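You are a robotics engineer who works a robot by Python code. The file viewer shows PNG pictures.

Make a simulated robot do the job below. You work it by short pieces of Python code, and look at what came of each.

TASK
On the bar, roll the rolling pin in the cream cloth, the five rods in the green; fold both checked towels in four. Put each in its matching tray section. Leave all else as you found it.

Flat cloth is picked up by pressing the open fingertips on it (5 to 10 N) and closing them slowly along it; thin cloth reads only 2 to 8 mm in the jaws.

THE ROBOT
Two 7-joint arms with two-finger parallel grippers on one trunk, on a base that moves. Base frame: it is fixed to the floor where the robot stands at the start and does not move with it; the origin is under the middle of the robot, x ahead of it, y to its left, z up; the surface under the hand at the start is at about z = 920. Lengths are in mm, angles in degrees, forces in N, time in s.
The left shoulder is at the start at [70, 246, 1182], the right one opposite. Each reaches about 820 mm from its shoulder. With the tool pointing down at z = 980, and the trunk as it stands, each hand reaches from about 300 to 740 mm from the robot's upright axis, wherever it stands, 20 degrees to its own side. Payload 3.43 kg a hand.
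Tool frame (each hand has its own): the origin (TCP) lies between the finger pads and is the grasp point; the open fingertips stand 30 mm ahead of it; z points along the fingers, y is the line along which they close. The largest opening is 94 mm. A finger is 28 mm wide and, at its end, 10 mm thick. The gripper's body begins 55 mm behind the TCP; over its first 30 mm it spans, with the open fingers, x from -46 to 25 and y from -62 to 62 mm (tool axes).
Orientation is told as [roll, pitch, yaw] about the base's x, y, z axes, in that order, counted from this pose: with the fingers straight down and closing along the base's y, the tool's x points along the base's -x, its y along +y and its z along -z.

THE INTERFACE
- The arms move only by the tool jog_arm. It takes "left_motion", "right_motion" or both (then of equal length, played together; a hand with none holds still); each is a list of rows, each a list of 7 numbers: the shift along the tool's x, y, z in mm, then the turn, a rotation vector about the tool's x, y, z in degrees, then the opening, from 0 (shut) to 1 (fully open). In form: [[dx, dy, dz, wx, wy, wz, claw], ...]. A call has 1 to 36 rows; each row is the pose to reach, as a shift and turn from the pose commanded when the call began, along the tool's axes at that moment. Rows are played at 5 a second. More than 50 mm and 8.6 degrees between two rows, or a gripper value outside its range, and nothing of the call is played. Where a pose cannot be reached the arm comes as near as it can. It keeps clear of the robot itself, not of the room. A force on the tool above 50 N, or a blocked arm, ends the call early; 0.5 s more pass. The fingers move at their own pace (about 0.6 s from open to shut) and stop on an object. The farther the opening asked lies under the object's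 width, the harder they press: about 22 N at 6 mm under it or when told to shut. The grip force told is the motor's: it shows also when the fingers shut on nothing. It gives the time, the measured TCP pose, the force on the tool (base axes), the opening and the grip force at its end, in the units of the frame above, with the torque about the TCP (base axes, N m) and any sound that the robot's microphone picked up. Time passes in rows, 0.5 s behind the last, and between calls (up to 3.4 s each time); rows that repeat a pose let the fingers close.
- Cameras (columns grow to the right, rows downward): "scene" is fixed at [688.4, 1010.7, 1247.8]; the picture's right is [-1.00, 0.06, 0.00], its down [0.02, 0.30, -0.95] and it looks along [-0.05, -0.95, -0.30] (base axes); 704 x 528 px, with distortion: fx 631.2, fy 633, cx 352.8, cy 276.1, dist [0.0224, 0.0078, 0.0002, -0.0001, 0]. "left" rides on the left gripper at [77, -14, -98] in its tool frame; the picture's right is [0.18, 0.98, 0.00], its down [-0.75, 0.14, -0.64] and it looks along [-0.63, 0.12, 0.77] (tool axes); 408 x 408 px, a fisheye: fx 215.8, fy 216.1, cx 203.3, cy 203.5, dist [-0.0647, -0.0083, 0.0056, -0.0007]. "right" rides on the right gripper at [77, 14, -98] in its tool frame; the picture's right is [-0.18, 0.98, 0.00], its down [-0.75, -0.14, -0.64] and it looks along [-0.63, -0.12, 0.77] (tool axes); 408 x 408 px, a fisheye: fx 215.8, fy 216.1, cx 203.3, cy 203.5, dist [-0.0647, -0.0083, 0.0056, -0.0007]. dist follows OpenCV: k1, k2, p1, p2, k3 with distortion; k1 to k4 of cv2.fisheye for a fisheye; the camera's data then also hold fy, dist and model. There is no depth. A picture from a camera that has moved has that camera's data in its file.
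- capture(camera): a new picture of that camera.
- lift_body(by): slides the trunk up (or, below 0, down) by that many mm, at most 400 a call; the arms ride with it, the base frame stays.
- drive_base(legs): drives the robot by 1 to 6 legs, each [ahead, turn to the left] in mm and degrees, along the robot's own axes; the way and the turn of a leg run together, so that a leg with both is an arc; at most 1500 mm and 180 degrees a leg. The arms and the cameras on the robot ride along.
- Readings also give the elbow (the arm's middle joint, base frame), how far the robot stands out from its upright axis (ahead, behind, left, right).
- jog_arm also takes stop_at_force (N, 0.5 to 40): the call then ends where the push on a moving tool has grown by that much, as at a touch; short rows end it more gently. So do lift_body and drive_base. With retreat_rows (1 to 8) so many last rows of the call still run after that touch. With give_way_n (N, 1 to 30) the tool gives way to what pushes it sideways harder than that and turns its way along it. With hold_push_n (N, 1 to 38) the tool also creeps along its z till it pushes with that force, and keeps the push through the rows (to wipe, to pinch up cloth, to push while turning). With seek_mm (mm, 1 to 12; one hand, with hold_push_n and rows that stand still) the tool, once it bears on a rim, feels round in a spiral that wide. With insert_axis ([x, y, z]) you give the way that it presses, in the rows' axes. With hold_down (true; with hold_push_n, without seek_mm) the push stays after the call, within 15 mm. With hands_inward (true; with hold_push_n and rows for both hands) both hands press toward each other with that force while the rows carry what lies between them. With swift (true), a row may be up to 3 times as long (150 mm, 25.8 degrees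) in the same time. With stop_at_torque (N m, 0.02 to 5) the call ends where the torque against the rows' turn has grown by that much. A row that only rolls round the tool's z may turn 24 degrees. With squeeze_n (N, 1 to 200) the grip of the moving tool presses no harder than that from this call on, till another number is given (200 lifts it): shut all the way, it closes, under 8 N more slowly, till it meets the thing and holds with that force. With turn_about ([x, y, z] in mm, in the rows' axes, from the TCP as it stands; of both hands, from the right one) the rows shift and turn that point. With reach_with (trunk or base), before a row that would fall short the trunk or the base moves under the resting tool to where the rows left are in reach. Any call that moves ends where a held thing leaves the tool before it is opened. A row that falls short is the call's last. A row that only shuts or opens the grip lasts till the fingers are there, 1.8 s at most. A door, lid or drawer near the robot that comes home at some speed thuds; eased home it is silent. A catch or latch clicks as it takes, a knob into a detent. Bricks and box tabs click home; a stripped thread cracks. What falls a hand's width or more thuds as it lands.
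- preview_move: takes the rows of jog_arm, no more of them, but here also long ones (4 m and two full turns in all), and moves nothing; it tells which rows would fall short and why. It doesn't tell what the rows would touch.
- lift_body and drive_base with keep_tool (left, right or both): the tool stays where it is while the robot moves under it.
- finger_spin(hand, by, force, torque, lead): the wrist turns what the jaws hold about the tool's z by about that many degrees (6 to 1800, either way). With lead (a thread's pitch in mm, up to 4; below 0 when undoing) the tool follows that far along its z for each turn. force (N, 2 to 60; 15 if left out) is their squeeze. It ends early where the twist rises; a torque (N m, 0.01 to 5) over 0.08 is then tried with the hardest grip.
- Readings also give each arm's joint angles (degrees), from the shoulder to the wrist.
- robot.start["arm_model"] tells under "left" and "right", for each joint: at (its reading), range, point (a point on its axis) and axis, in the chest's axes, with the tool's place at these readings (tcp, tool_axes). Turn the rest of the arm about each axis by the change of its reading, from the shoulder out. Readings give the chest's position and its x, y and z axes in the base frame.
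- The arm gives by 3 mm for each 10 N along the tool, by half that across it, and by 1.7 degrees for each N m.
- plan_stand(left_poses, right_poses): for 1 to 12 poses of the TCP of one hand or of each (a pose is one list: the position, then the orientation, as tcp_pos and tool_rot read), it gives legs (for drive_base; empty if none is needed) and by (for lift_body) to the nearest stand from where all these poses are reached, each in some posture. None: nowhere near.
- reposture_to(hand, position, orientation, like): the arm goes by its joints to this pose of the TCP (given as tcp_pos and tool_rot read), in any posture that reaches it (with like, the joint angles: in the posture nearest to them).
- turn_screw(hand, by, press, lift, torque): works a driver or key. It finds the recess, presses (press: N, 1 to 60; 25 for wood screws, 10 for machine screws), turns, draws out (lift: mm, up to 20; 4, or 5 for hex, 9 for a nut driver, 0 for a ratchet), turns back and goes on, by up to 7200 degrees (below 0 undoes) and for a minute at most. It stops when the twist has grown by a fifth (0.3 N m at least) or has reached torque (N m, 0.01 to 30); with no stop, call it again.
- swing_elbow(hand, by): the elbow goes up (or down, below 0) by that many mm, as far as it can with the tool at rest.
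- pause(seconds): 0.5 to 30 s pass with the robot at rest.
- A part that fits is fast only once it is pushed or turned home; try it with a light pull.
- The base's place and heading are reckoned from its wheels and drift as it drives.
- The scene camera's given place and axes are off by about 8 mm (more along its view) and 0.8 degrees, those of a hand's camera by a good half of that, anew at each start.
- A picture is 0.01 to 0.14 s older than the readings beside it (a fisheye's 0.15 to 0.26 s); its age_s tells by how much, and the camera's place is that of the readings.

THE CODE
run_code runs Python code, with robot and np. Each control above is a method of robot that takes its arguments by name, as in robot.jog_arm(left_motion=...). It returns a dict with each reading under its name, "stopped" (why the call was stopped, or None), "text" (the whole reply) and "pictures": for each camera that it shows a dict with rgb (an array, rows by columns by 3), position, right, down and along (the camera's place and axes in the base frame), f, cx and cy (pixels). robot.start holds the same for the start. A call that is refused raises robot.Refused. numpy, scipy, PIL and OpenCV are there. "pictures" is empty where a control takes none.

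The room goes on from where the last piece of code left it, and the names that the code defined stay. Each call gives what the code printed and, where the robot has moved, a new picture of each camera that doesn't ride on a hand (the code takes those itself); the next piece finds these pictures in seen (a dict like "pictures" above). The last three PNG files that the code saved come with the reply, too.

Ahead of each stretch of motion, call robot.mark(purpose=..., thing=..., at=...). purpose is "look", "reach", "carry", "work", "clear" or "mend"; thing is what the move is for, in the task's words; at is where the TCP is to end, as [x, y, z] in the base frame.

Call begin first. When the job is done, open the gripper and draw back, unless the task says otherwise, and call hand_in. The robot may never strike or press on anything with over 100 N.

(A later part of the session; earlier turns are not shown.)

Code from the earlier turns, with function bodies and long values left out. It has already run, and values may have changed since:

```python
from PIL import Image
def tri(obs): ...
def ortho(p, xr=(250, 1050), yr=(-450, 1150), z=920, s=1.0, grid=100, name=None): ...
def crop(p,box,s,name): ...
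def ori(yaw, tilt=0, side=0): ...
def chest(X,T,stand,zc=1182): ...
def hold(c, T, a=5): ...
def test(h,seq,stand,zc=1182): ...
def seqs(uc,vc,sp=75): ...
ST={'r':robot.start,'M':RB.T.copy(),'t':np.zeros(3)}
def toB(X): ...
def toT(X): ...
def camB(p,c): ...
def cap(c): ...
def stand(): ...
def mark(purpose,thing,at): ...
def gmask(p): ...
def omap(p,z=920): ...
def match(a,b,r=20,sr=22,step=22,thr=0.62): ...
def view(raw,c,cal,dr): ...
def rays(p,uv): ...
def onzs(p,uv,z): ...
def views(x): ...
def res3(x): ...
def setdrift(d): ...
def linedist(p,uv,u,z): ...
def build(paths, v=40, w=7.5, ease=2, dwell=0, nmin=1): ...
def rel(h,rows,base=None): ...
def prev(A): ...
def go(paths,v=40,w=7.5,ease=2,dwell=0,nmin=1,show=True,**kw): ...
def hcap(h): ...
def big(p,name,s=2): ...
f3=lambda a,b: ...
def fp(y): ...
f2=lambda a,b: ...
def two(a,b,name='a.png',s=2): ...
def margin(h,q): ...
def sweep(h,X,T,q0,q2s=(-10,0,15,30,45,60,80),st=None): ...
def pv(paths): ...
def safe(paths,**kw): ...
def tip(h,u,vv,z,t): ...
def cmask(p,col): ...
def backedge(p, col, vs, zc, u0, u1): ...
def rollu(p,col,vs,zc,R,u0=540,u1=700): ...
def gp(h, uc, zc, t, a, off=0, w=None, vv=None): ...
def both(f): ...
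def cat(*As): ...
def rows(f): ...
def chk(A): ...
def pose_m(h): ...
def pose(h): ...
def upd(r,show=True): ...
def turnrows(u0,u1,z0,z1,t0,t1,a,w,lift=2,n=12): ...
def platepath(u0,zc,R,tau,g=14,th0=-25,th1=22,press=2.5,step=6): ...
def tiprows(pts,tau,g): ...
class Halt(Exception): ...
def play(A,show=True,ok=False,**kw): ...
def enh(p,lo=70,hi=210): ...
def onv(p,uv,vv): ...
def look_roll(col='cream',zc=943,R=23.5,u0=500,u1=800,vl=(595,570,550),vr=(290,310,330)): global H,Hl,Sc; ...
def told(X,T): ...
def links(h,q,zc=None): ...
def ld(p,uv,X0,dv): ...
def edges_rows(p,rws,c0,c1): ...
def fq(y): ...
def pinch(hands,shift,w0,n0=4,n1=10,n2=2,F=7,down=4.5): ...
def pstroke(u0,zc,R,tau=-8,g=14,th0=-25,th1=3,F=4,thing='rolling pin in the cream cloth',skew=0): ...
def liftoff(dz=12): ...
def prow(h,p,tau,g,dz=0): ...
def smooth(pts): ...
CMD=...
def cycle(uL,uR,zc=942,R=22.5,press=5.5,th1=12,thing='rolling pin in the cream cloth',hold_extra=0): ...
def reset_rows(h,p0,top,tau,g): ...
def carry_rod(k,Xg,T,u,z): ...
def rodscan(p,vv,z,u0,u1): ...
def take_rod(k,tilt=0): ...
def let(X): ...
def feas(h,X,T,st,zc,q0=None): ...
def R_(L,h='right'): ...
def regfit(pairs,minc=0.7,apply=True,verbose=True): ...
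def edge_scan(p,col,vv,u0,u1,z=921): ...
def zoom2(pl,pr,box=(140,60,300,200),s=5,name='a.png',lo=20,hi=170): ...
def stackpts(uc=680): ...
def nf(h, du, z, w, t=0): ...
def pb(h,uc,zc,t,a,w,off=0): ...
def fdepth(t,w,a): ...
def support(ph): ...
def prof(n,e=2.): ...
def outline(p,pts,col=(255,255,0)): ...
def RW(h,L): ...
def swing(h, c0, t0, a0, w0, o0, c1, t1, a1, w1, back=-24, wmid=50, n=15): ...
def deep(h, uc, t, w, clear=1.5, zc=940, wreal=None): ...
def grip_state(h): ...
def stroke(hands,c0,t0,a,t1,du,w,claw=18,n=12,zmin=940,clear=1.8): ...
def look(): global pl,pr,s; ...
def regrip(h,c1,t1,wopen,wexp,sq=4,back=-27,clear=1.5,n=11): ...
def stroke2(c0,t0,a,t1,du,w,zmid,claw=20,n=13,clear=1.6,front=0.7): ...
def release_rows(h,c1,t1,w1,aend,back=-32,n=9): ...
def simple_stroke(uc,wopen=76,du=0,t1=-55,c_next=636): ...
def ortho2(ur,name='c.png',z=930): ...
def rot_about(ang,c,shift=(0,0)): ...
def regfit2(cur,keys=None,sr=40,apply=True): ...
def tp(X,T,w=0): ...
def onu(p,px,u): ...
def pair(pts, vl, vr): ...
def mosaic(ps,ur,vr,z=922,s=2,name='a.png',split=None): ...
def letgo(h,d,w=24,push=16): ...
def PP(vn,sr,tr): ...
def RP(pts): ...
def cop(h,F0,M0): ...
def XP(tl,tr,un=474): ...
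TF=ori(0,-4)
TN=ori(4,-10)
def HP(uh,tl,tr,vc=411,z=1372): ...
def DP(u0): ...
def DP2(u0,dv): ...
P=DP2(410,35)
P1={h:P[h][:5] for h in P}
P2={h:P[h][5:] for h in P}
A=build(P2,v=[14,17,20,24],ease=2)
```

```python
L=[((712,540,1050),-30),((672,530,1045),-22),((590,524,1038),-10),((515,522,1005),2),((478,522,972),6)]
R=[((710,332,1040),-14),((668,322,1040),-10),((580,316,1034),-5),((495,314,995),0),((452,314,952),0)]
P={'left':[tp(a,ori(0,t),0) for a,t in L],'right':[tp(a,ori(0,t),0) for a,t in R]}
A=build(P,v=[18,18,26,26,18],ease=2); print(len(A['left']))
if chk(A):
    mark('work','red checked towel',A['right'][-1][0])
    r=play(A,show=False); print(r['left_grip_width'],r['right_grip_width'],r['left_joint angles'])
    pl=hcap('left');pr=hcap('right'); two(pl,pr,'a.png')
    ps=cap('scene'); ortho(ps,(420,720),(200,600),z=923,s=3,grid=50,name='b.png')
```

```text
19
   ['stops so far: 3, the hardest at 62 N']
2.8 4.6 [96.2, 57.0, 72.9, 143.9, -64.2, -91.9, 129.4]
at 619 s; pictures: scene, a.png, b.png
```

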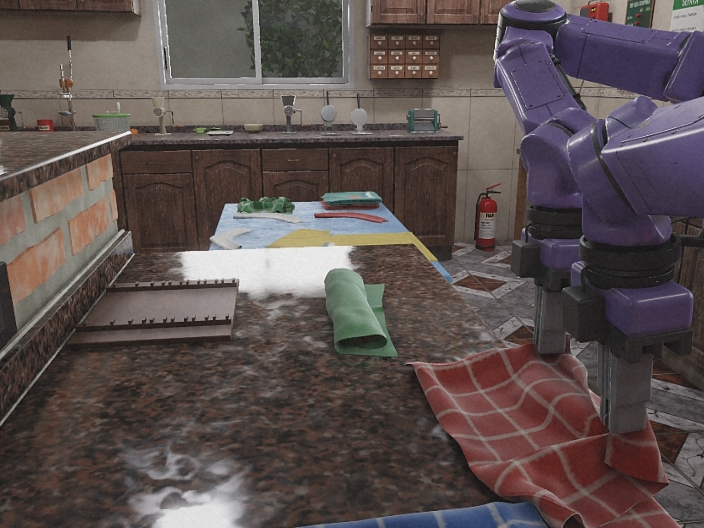

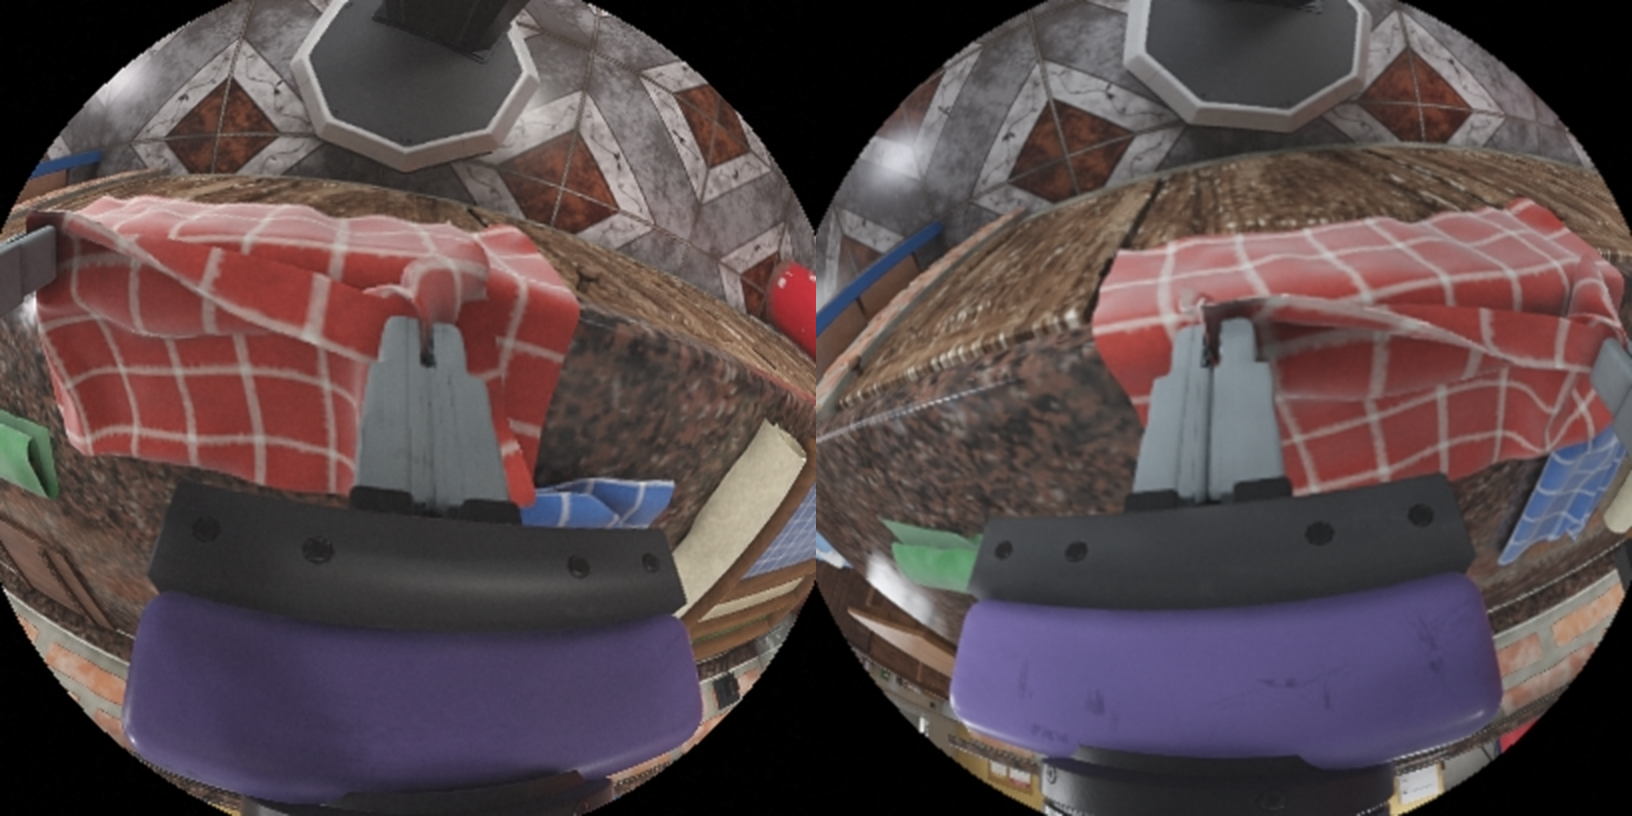

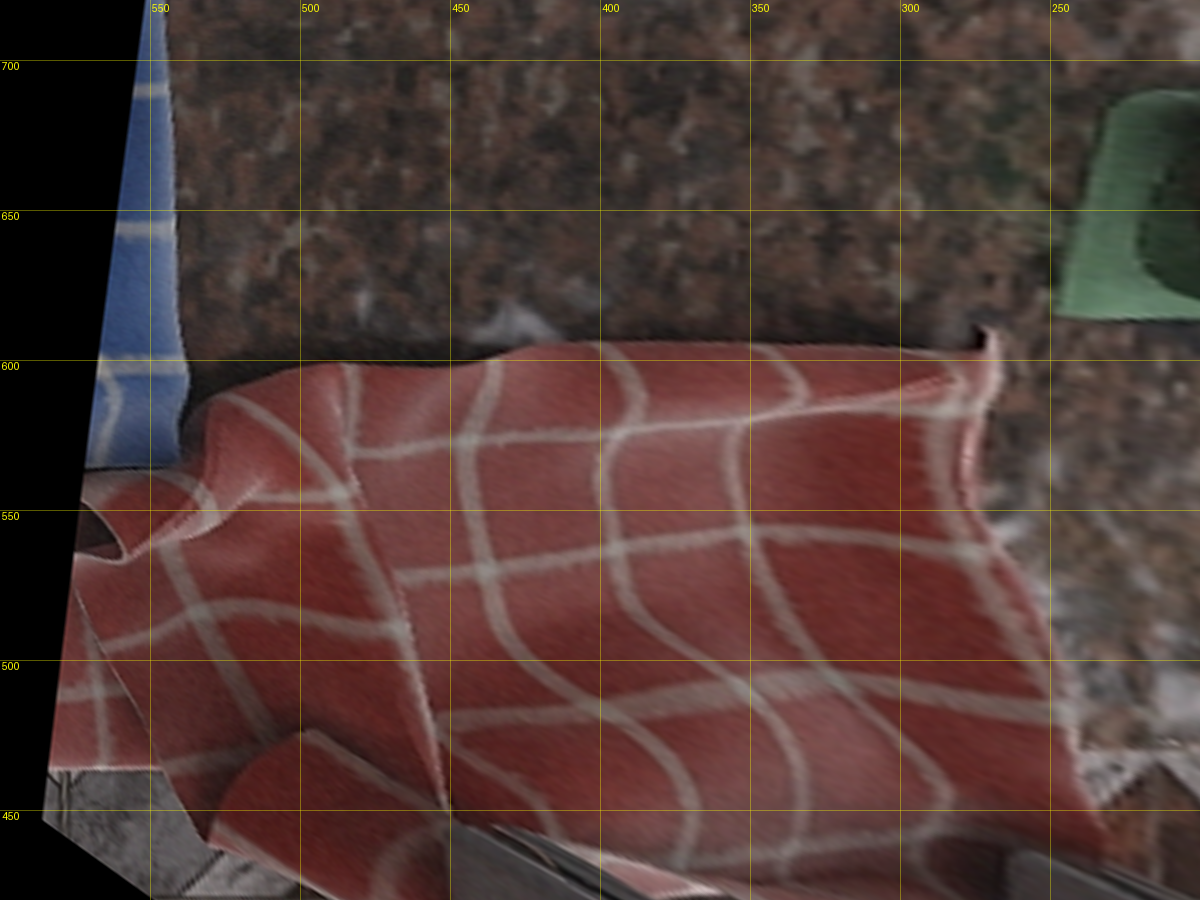

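```python
mark('clear','red checked towel',(540,545,1010))
T=ori(0,2)
A=build({'left':[tp((535,536,975),T,0)]},v=20,ease=1); X=A['left'][-1][0]
A['left']+=[(X+[3,5,0],T,22/94),(X+[5,8,4],T,44/94),(X+[8,8,18],T,44/94)]
if chk(A): r=play(A,show=False)
TF=ori(0,3); TN=ori(0,-12)
P={'left':[tp((585,470,1020),TF,42),tp((600,330,1000),TF,40),tp((592,302,960),TF,40)],
   'right':[tp((452,314,952),ori(0,-8),0),tp((452,314,952),TN,0),tp((452,314,952),TN,0)]}
A=build(P,v=[32,38,20],ease=1); print(len(A['left']))
if chk(A):
    mark('reach','red checked towel',A['left'][-1][0])
    r=play(A,show=False); print(r['right_grip_width'])
    pl=hcap('left');pr=hcap('right'); two(pl,pr,'a.png')
    ortho(pl,(480,680),(220,400),z=930,s=5,grid=20,name='b.png')
```

```text
['stops so far: 3, the hardest at 62 N']
t 620.1 stopped: stopped in row 5 (right hand): the held thing left the tool; the commanded pose is now the measured one stand [174.3 465.9 -15.7] chest z 1240.0
  left [ 536.5  537.  1005.3] z [-0.04 -0.   -1.  ] y [-0.  1. -0.] w 21.6 gf 0.0 F [0.4, -0.7, 0.1] q [ 97  62  74 139 -64 -96 122]
  right [452.3 313.7 981.8] z [ 0.  0. -1.] y [0. 1. 0.] w 0.0 gf 17.2 F [0.2, 0.3, 0.1] q [109  31  61 133 -69 -77 104]
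   ['stops so far: 3, the hardest at 62 N']
Traceback (most recent call last):
  File "code234", line 5, in <module>
    if chk(A): r=play(A,show=False)
                 ~~~~^^^^^^^^^^^^^^
  File "code40", line 9, in play
    raise Halt(r['stopped'] or 'fell short')
Halt: stopped in row 5 (right hand): the held thing left the tool; the commanded pose is now the measured one
at 620 s; pictures: scene
```

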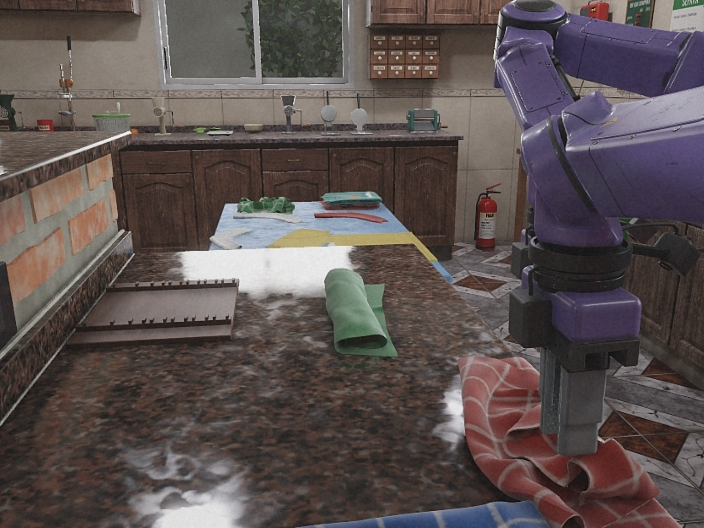

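```python
pl=hcap('left');pr=hcap('right');ps=cap('scene'); two(pl,pr,'a.png'); crop(ps,(420,300,704,528),4,'b.png'); print(ST['r']['text'])
```

```text
time_s: 620.1
left_tcp_pos: [477.7, 569.3, 1005.3]
left_tool_rot: [-0.2, 2.4, 3.4]
left_ft_force: [0.4, -0.7, 0.1]
left_ft_torque: [0.09, 0.08, -0.01]
left_grip_width: 21.6
left_finger_force: 0.0
left_joint angles: [96.9, 61.8, 73.8, 138.8, -63.9, -96.5, 121.9]
left_elbow: [454.0, 900.0, 1251.0]
right_tcp_pos: [406.3, 341.6, 981.8]
right_tool_rot: [0.1, -0.1, 3.1]
right_ft_force: [0.2, 0.3, 0.1]
right_ft_torque: [-0.05, 0.03, -0.01]
right_grip_width: 0.0
right_finger_force: 17.2
right_joint angles: [108.7, 31.1, 61.4, 133.3, -69.1, -77.4, 104.5]
right_elbow: [353.0, 40.0, 1310.0]
left joints allow a turn about the tool's z of: [300.0, -50.0]
trunk travel left (down, up): [-820.0, 20.0]
robot x, y, heading: [120.1, 477.8, -12.5]
stands out: [390.0, 270.0, 560.0, 450.0]
chest position: [121.2, 474.8, 1240.0]
chest axes: [[0.9758, -0.2188, -0.0002], [0.2188, 0.9758, -0.0002], [0.0002, 0.0001, 1.0]]
stops so far: 3, the hardest at 62 N
stopped in row 5 (right hand): the held thing left the tool; the commanded pose is now the measured one
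at 621 s; pictures: a.png, b.png
```

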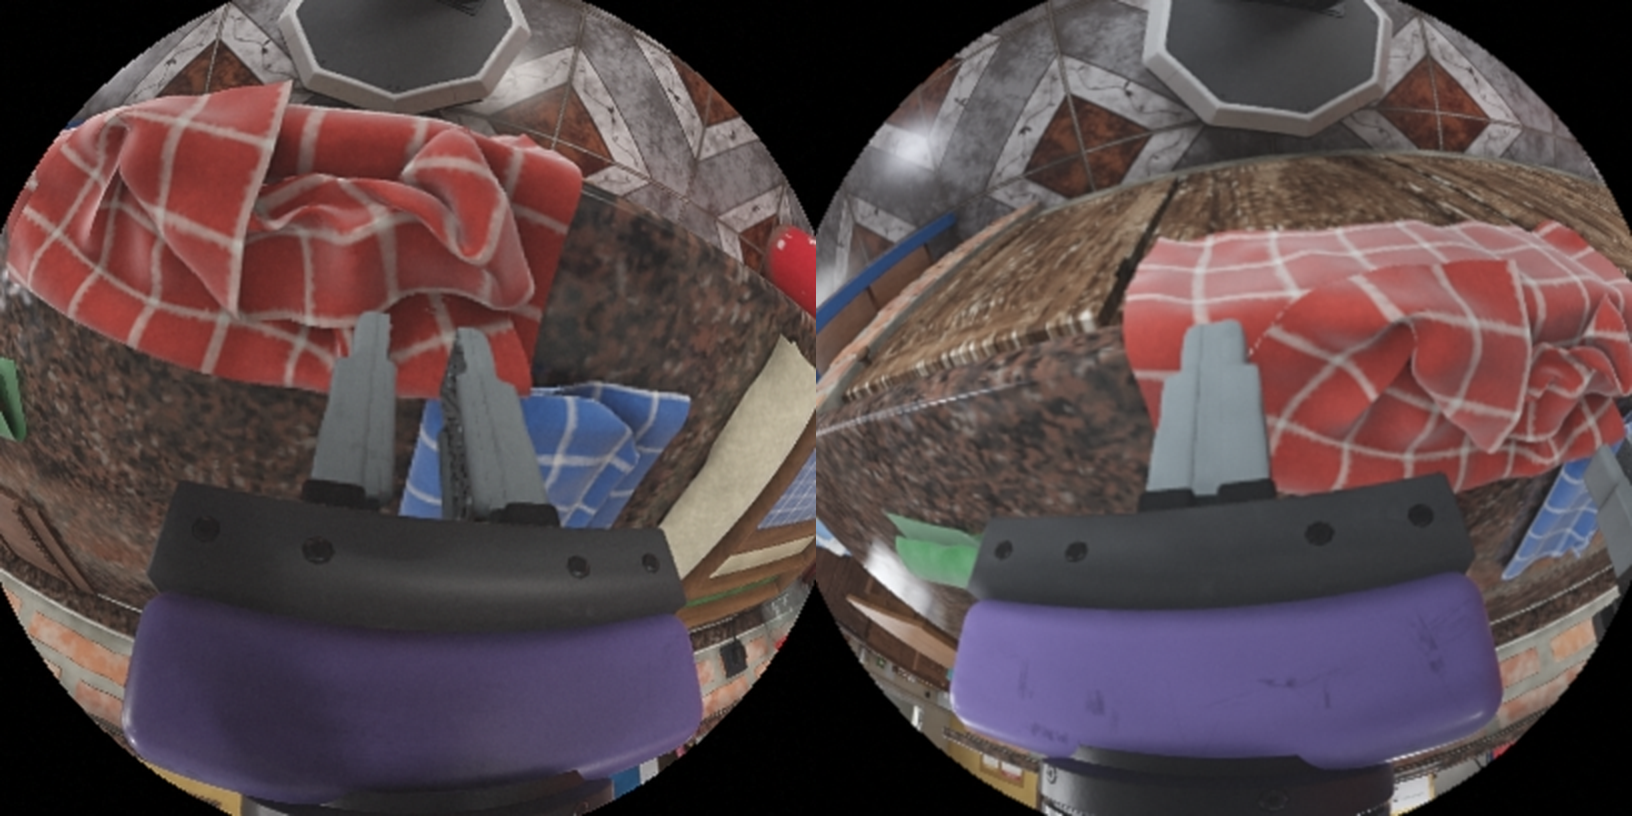

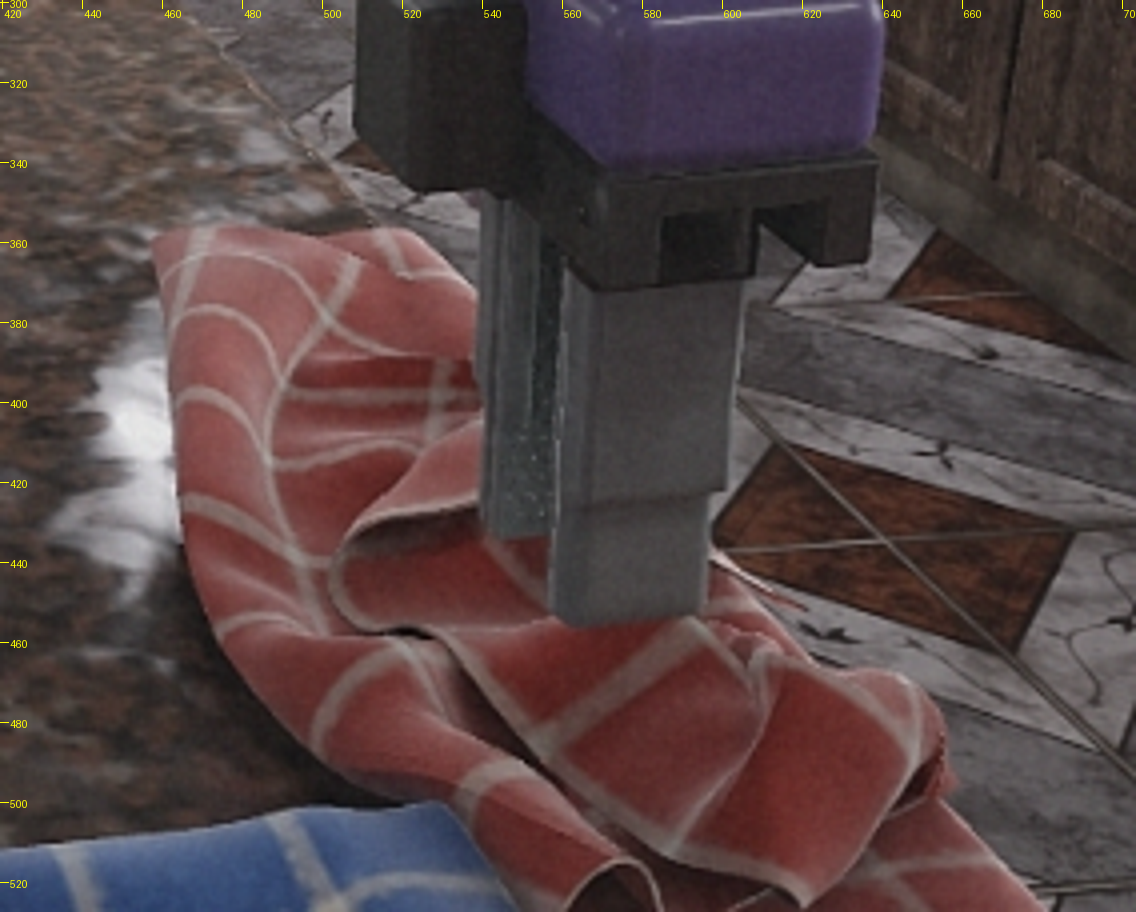

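```python
pl=hcap('left');pr=hcap('right');ps=cap('scene')
ims=[ortho(p,(400,640),(220,640),z=932,s=2.5,grid=50) for p in (pl,ps)]
W=Image.new('RGB',(ims[0].width,ims[0].height*2))
for i,im in enumerate(ims): W.paste(im,(0,i*im.height))
W.save('b.png')
print(tri([(pr,171,119),(pl,55,55)]) if False else '')
for px in [(171,119),(163,135),(157,148),(155,162)]: print(px,[np.round(onu(pr,px,u)) for u in (450,458)])
```

```text
(171, 119) [array([450., 269., 792.]), array([458., 263., 763.])]
(163, 135) [array([450., 268., 854.]), array([458., 262., 831.])]
(157, 148) [array([450., 267., 889.]), array([458., 261., 870.])]
(155, 162) [array([450., 272., 920.]), array([458., 266., 904.])]
at 621 s; pictures: b.png
```

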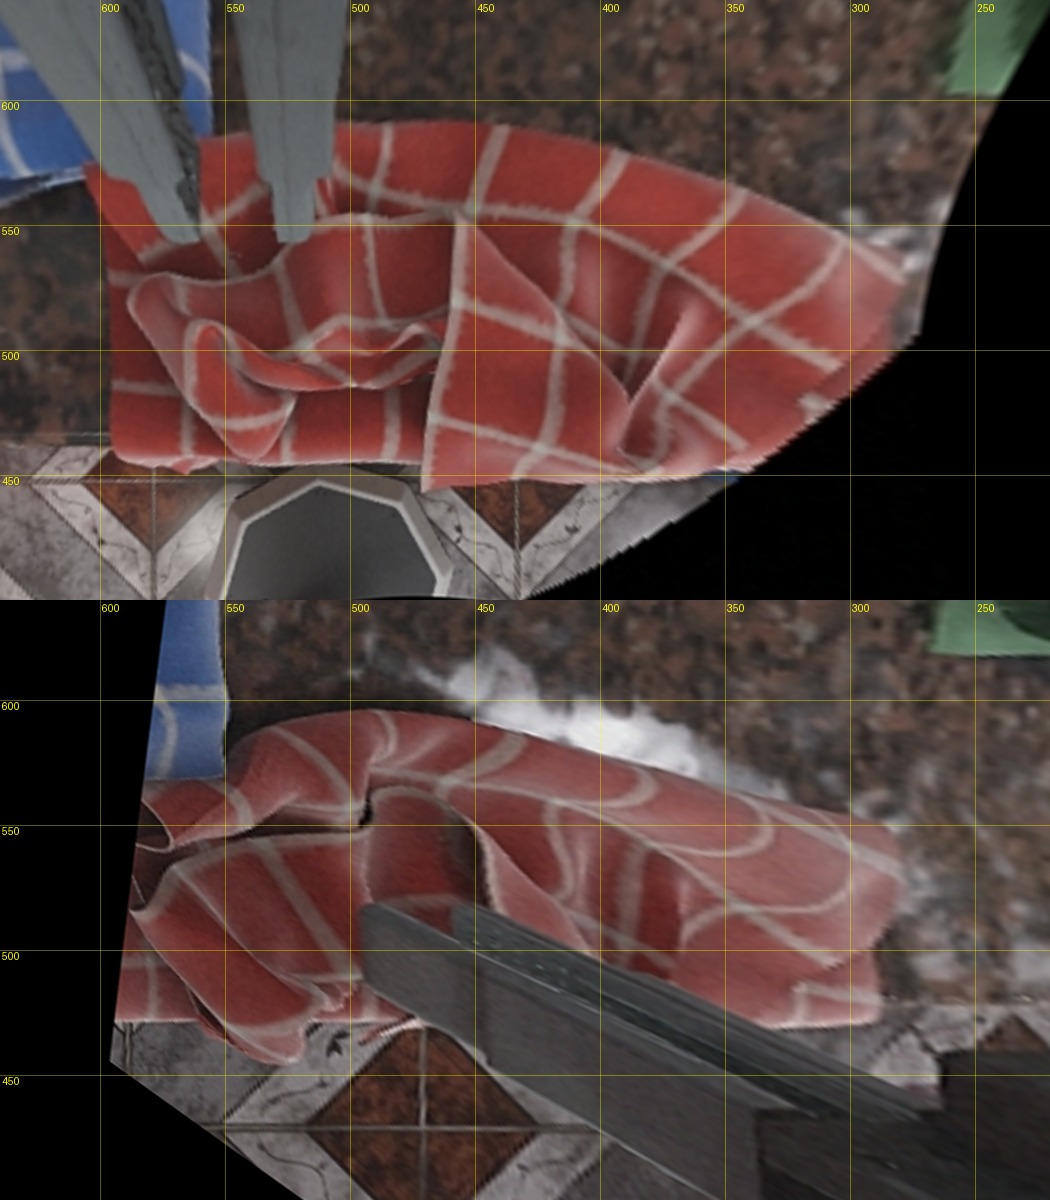

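```python
CMD['left']=None;CMD['right']=None
TR_=ori(75); TL_=ori(0,0)
P={'left':[tp((540,552,1005),TL_,30),tp((548,570,1035),TL_,36),tp((552,575,1040),TL_,36)],
   'right':[tp((475,330,992),ori(20),20),tp((558,390,985),ori(70),52),tp((561,393,927),TR_,52)]}
A=build(P,v=[25,30,18],ease=1); print(len(A['left']))
if chk(A):
    mark('mend','red checked towel',A['right'][-1][0])
    r=play(A,show=False); print(r['right_ft_force'])
    X=A['right'][-1][0]
    r=play({'right':[(X,TR_,w/94) for w in(40,28,16,5,0,0)]},show=False); print(r['right_grip_width'],r['right_ft_force'])
    pl=hcap('left');pr=hcap('right'); two(pl,pr,'a.png')
```

```text
14
   ['stops so far: 3, the hardest at 62 N']
[0.3, 0.5, 0.6]
   ['stops so far: 3, the hardest at 62 N']
2.4 [0.1, 0.0, 0.9]
at 631 s; pictures: scene, a.png
```

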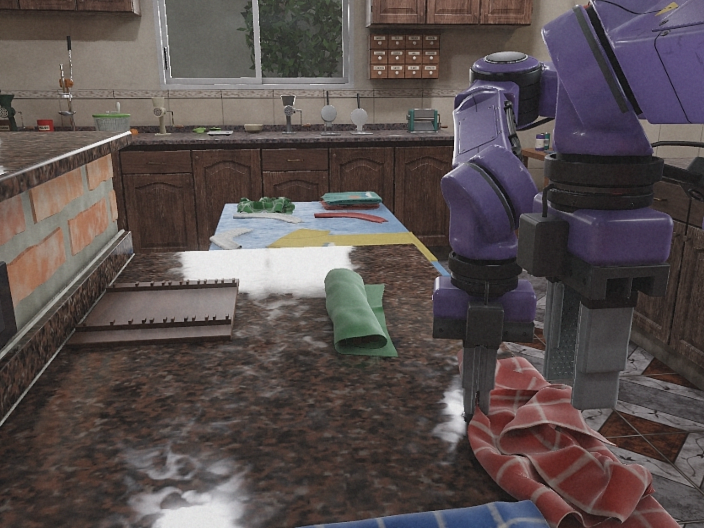

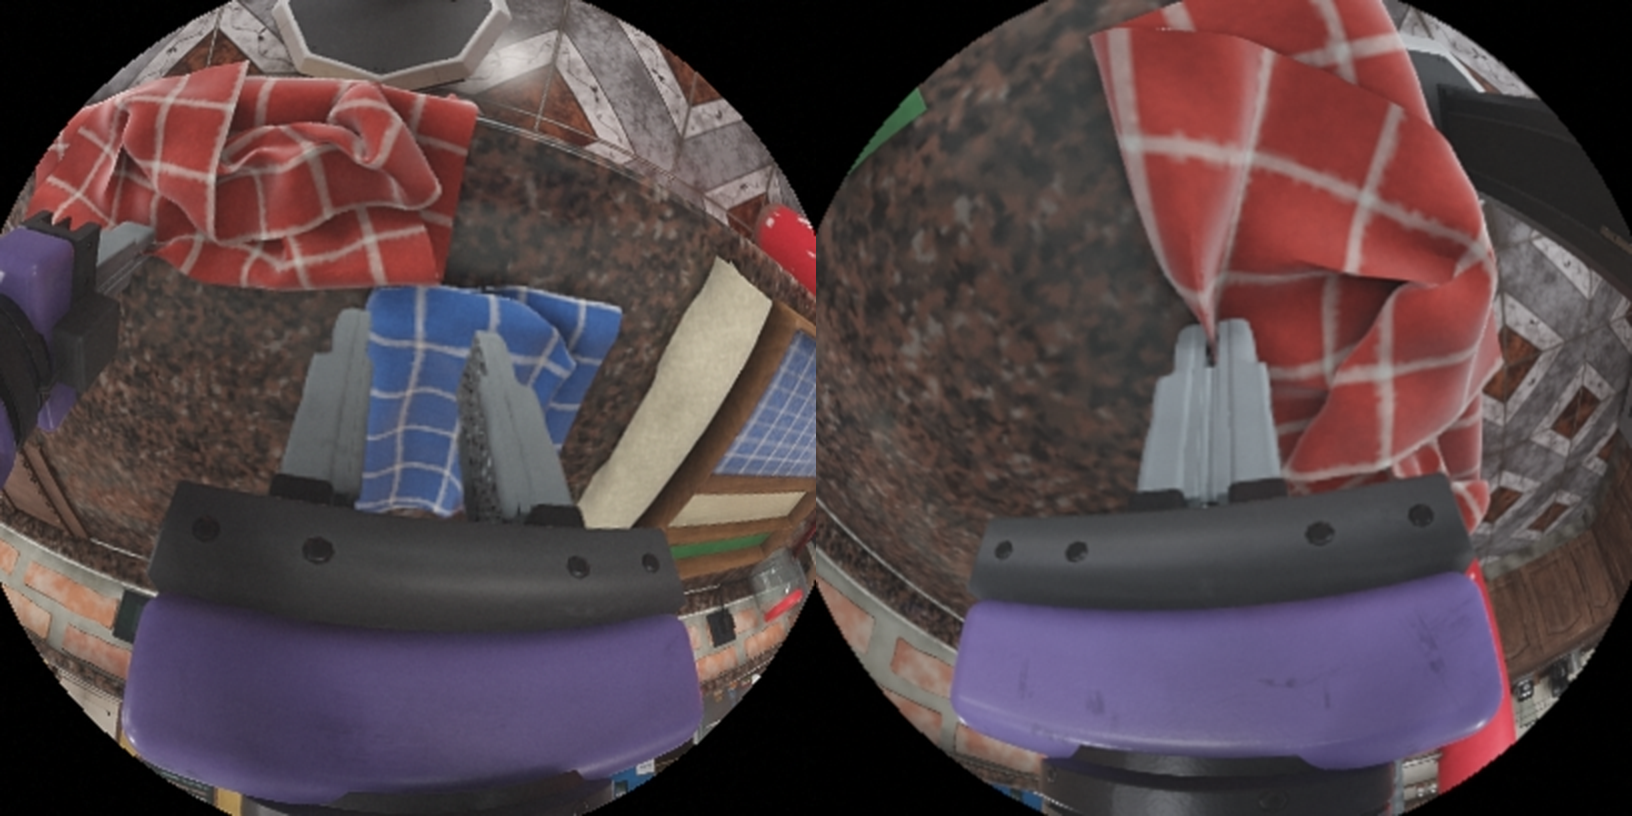

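```python
print(pose('left'),pose('right'),stand())
ps=cap('scene'); pl=hcap('left'); pr=hcap('right')
two(pl,pr,'a.png')
from PIL import Image
Image.fromarray(ps['rgb']).save('s.png')
```

```text
(array([ 551.99,  575.1 , 1070.  ]), array([[-1., -0., -0.],
       [-0.,  1., -0.],
       [ 0., -0., -1.]])) (array([561.46, 392.67, 956.9 ]), array([[-0.25, -0.97,  0.  ],
       [-0.97,  0.25, -0.01],
       [ 0.01, -0.01, -1.  ]])) (np.float64(174.2941085459164), np.float64(465.93287446939536), np.float64(-15.74982010261704))
at 631 s; pictures: a.png, s.png
```

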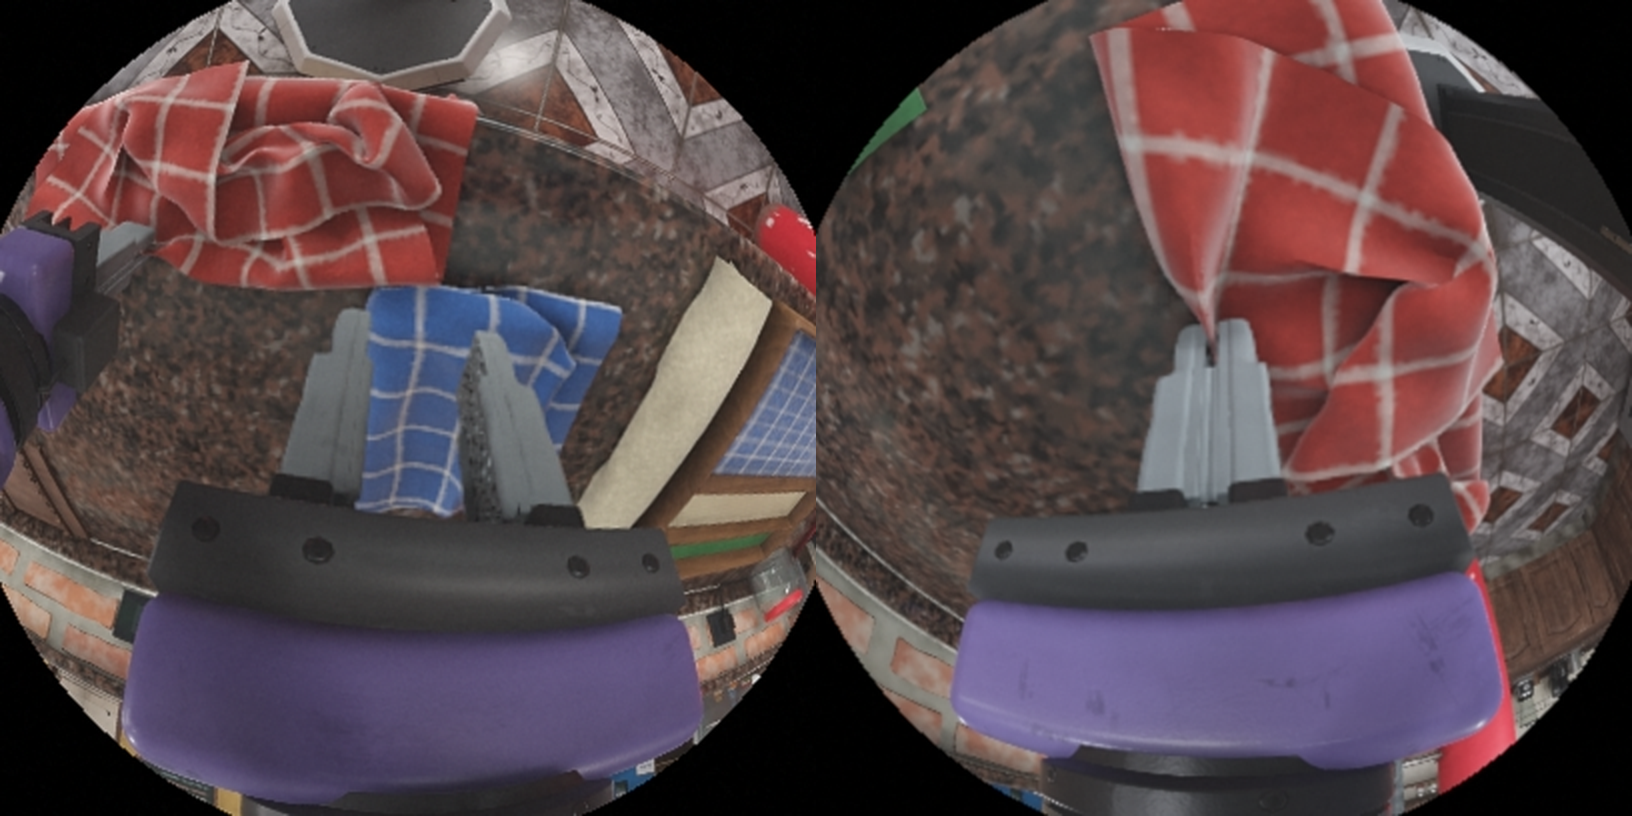

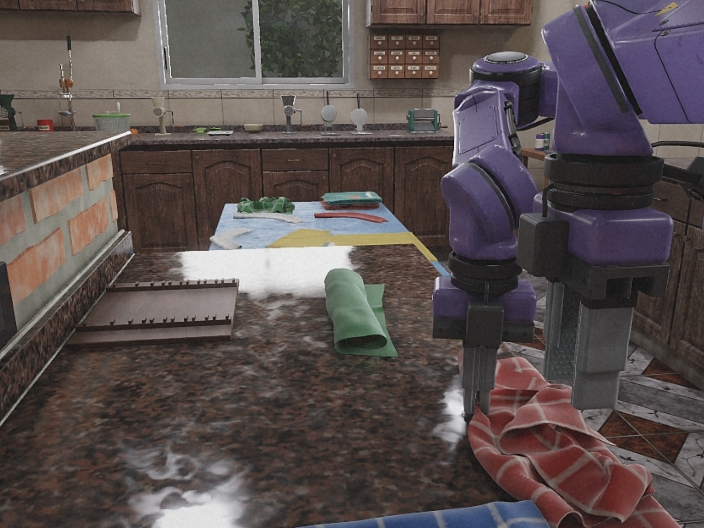

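```python
mosaic([pl,ps],(380,820),(150,800),z=922,s=2,name='a.png')
```

```text
at 631 s; pictures: a.png
```

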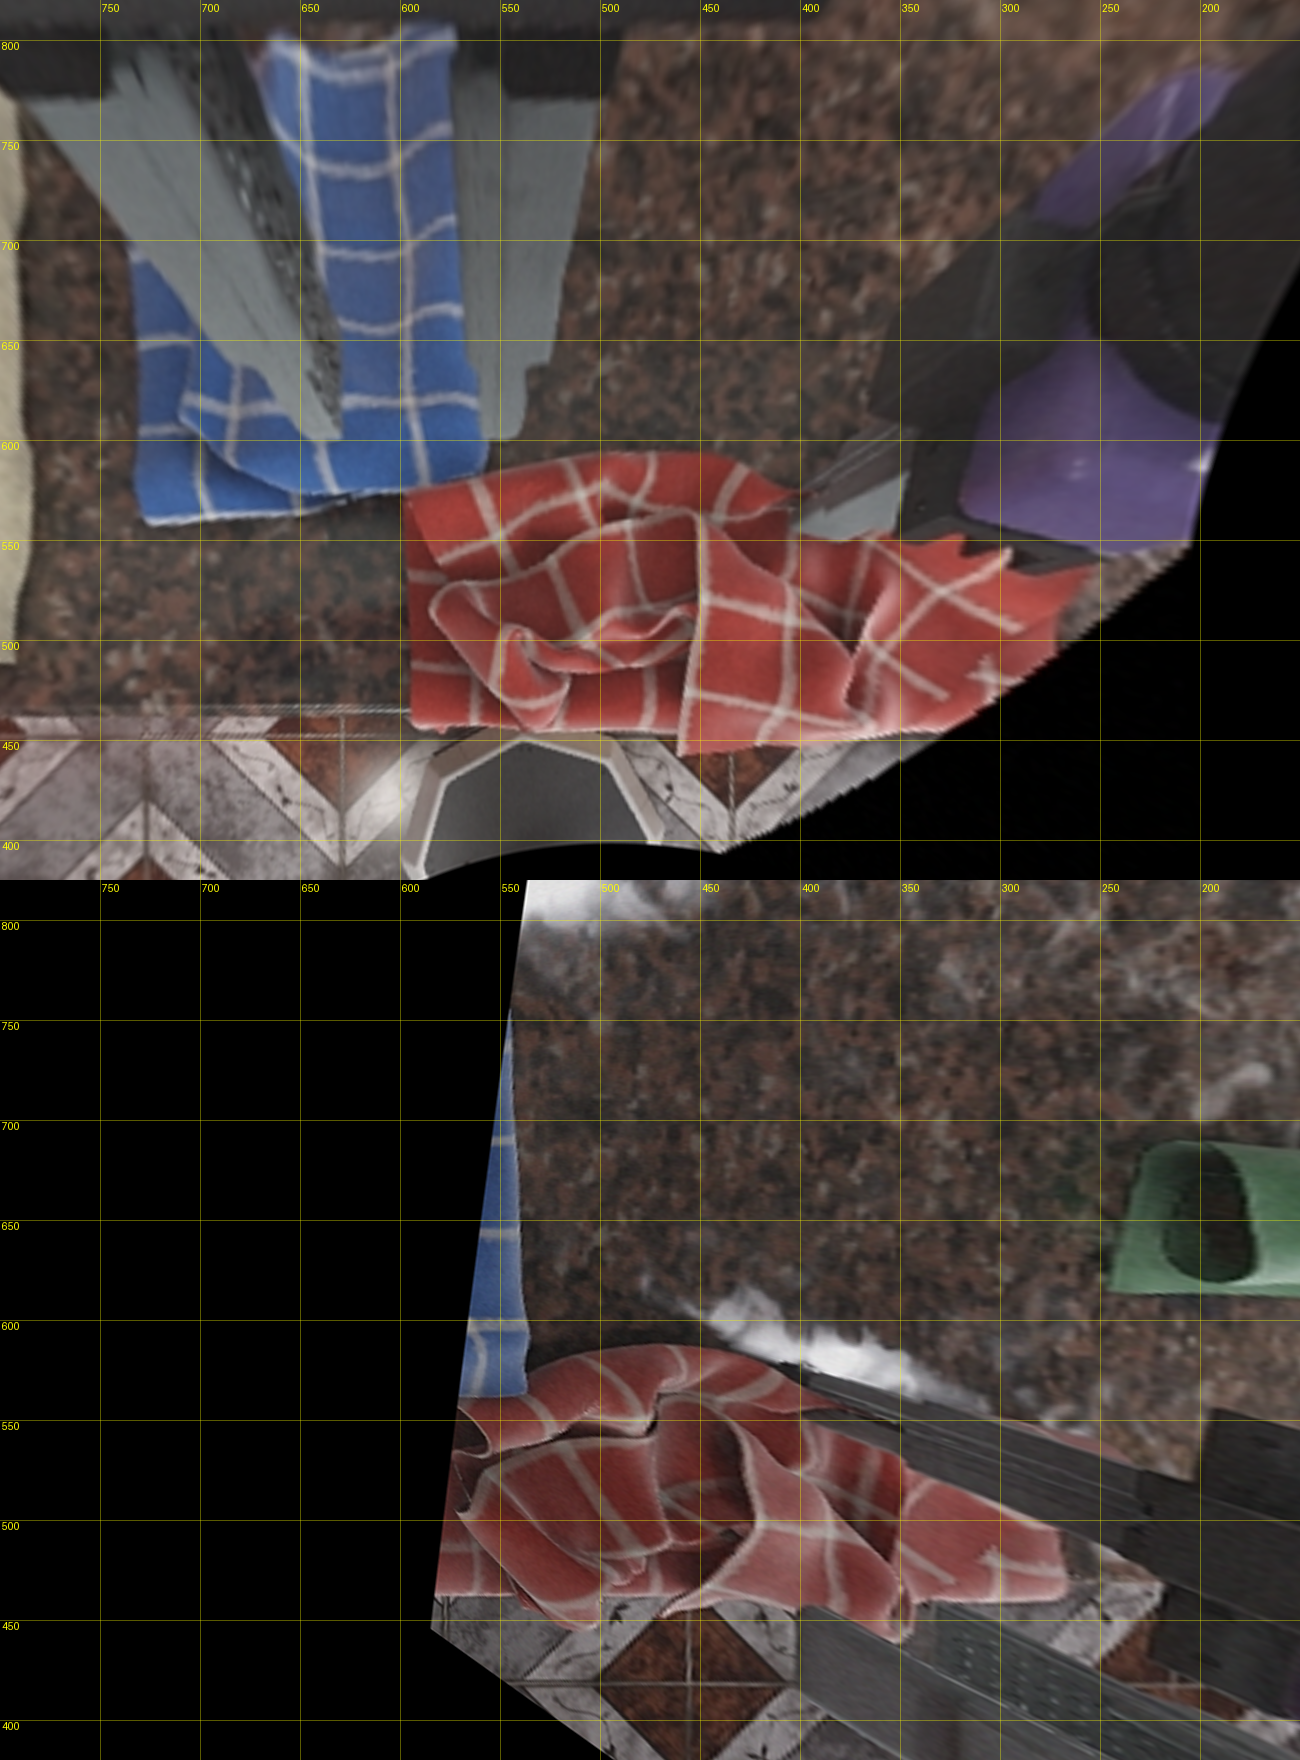

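```python
mark('mend','red checked towel',(690,368,990))
r=safe({'right':[tp((590,368,950),ori(75),0),tp((640,364,962),ori(75),0),tp((690,368,962),ori(75),0)]},v=18)
ps=cap('scene'); pl=hcap('left'); pr=hcap('right')
two(pl,pr,'b.png')
mosaic([pl,ps],(380,820),(150,800),z=922,s=2,name='a.png')
```

```text
t 633.6 stopped: None stand [174.3 465.9 -15.7] chest z 1240.2
  left [ 552.2  575.1 1069.9] z [-0. -0. -1.] y [-0.  1. -0.] w 34.4 gf 0.0 F [-0.7, -0.9, 0.7] q [ 108   72   77  141  -50 -106  118]
  right [689.3 367.9 992.4] z [ 0.  0. -1.] y [-0.97  0.26 -0.  ] w 2.4 gf 10.7 F [-0.4, 0.1, -0.3] q [ 90   5  80  72 -58 -96   5]
   ['stops so far: 3, the hardest at 62 N']
at 634 s; pictures: scene, b.png, a.png
```

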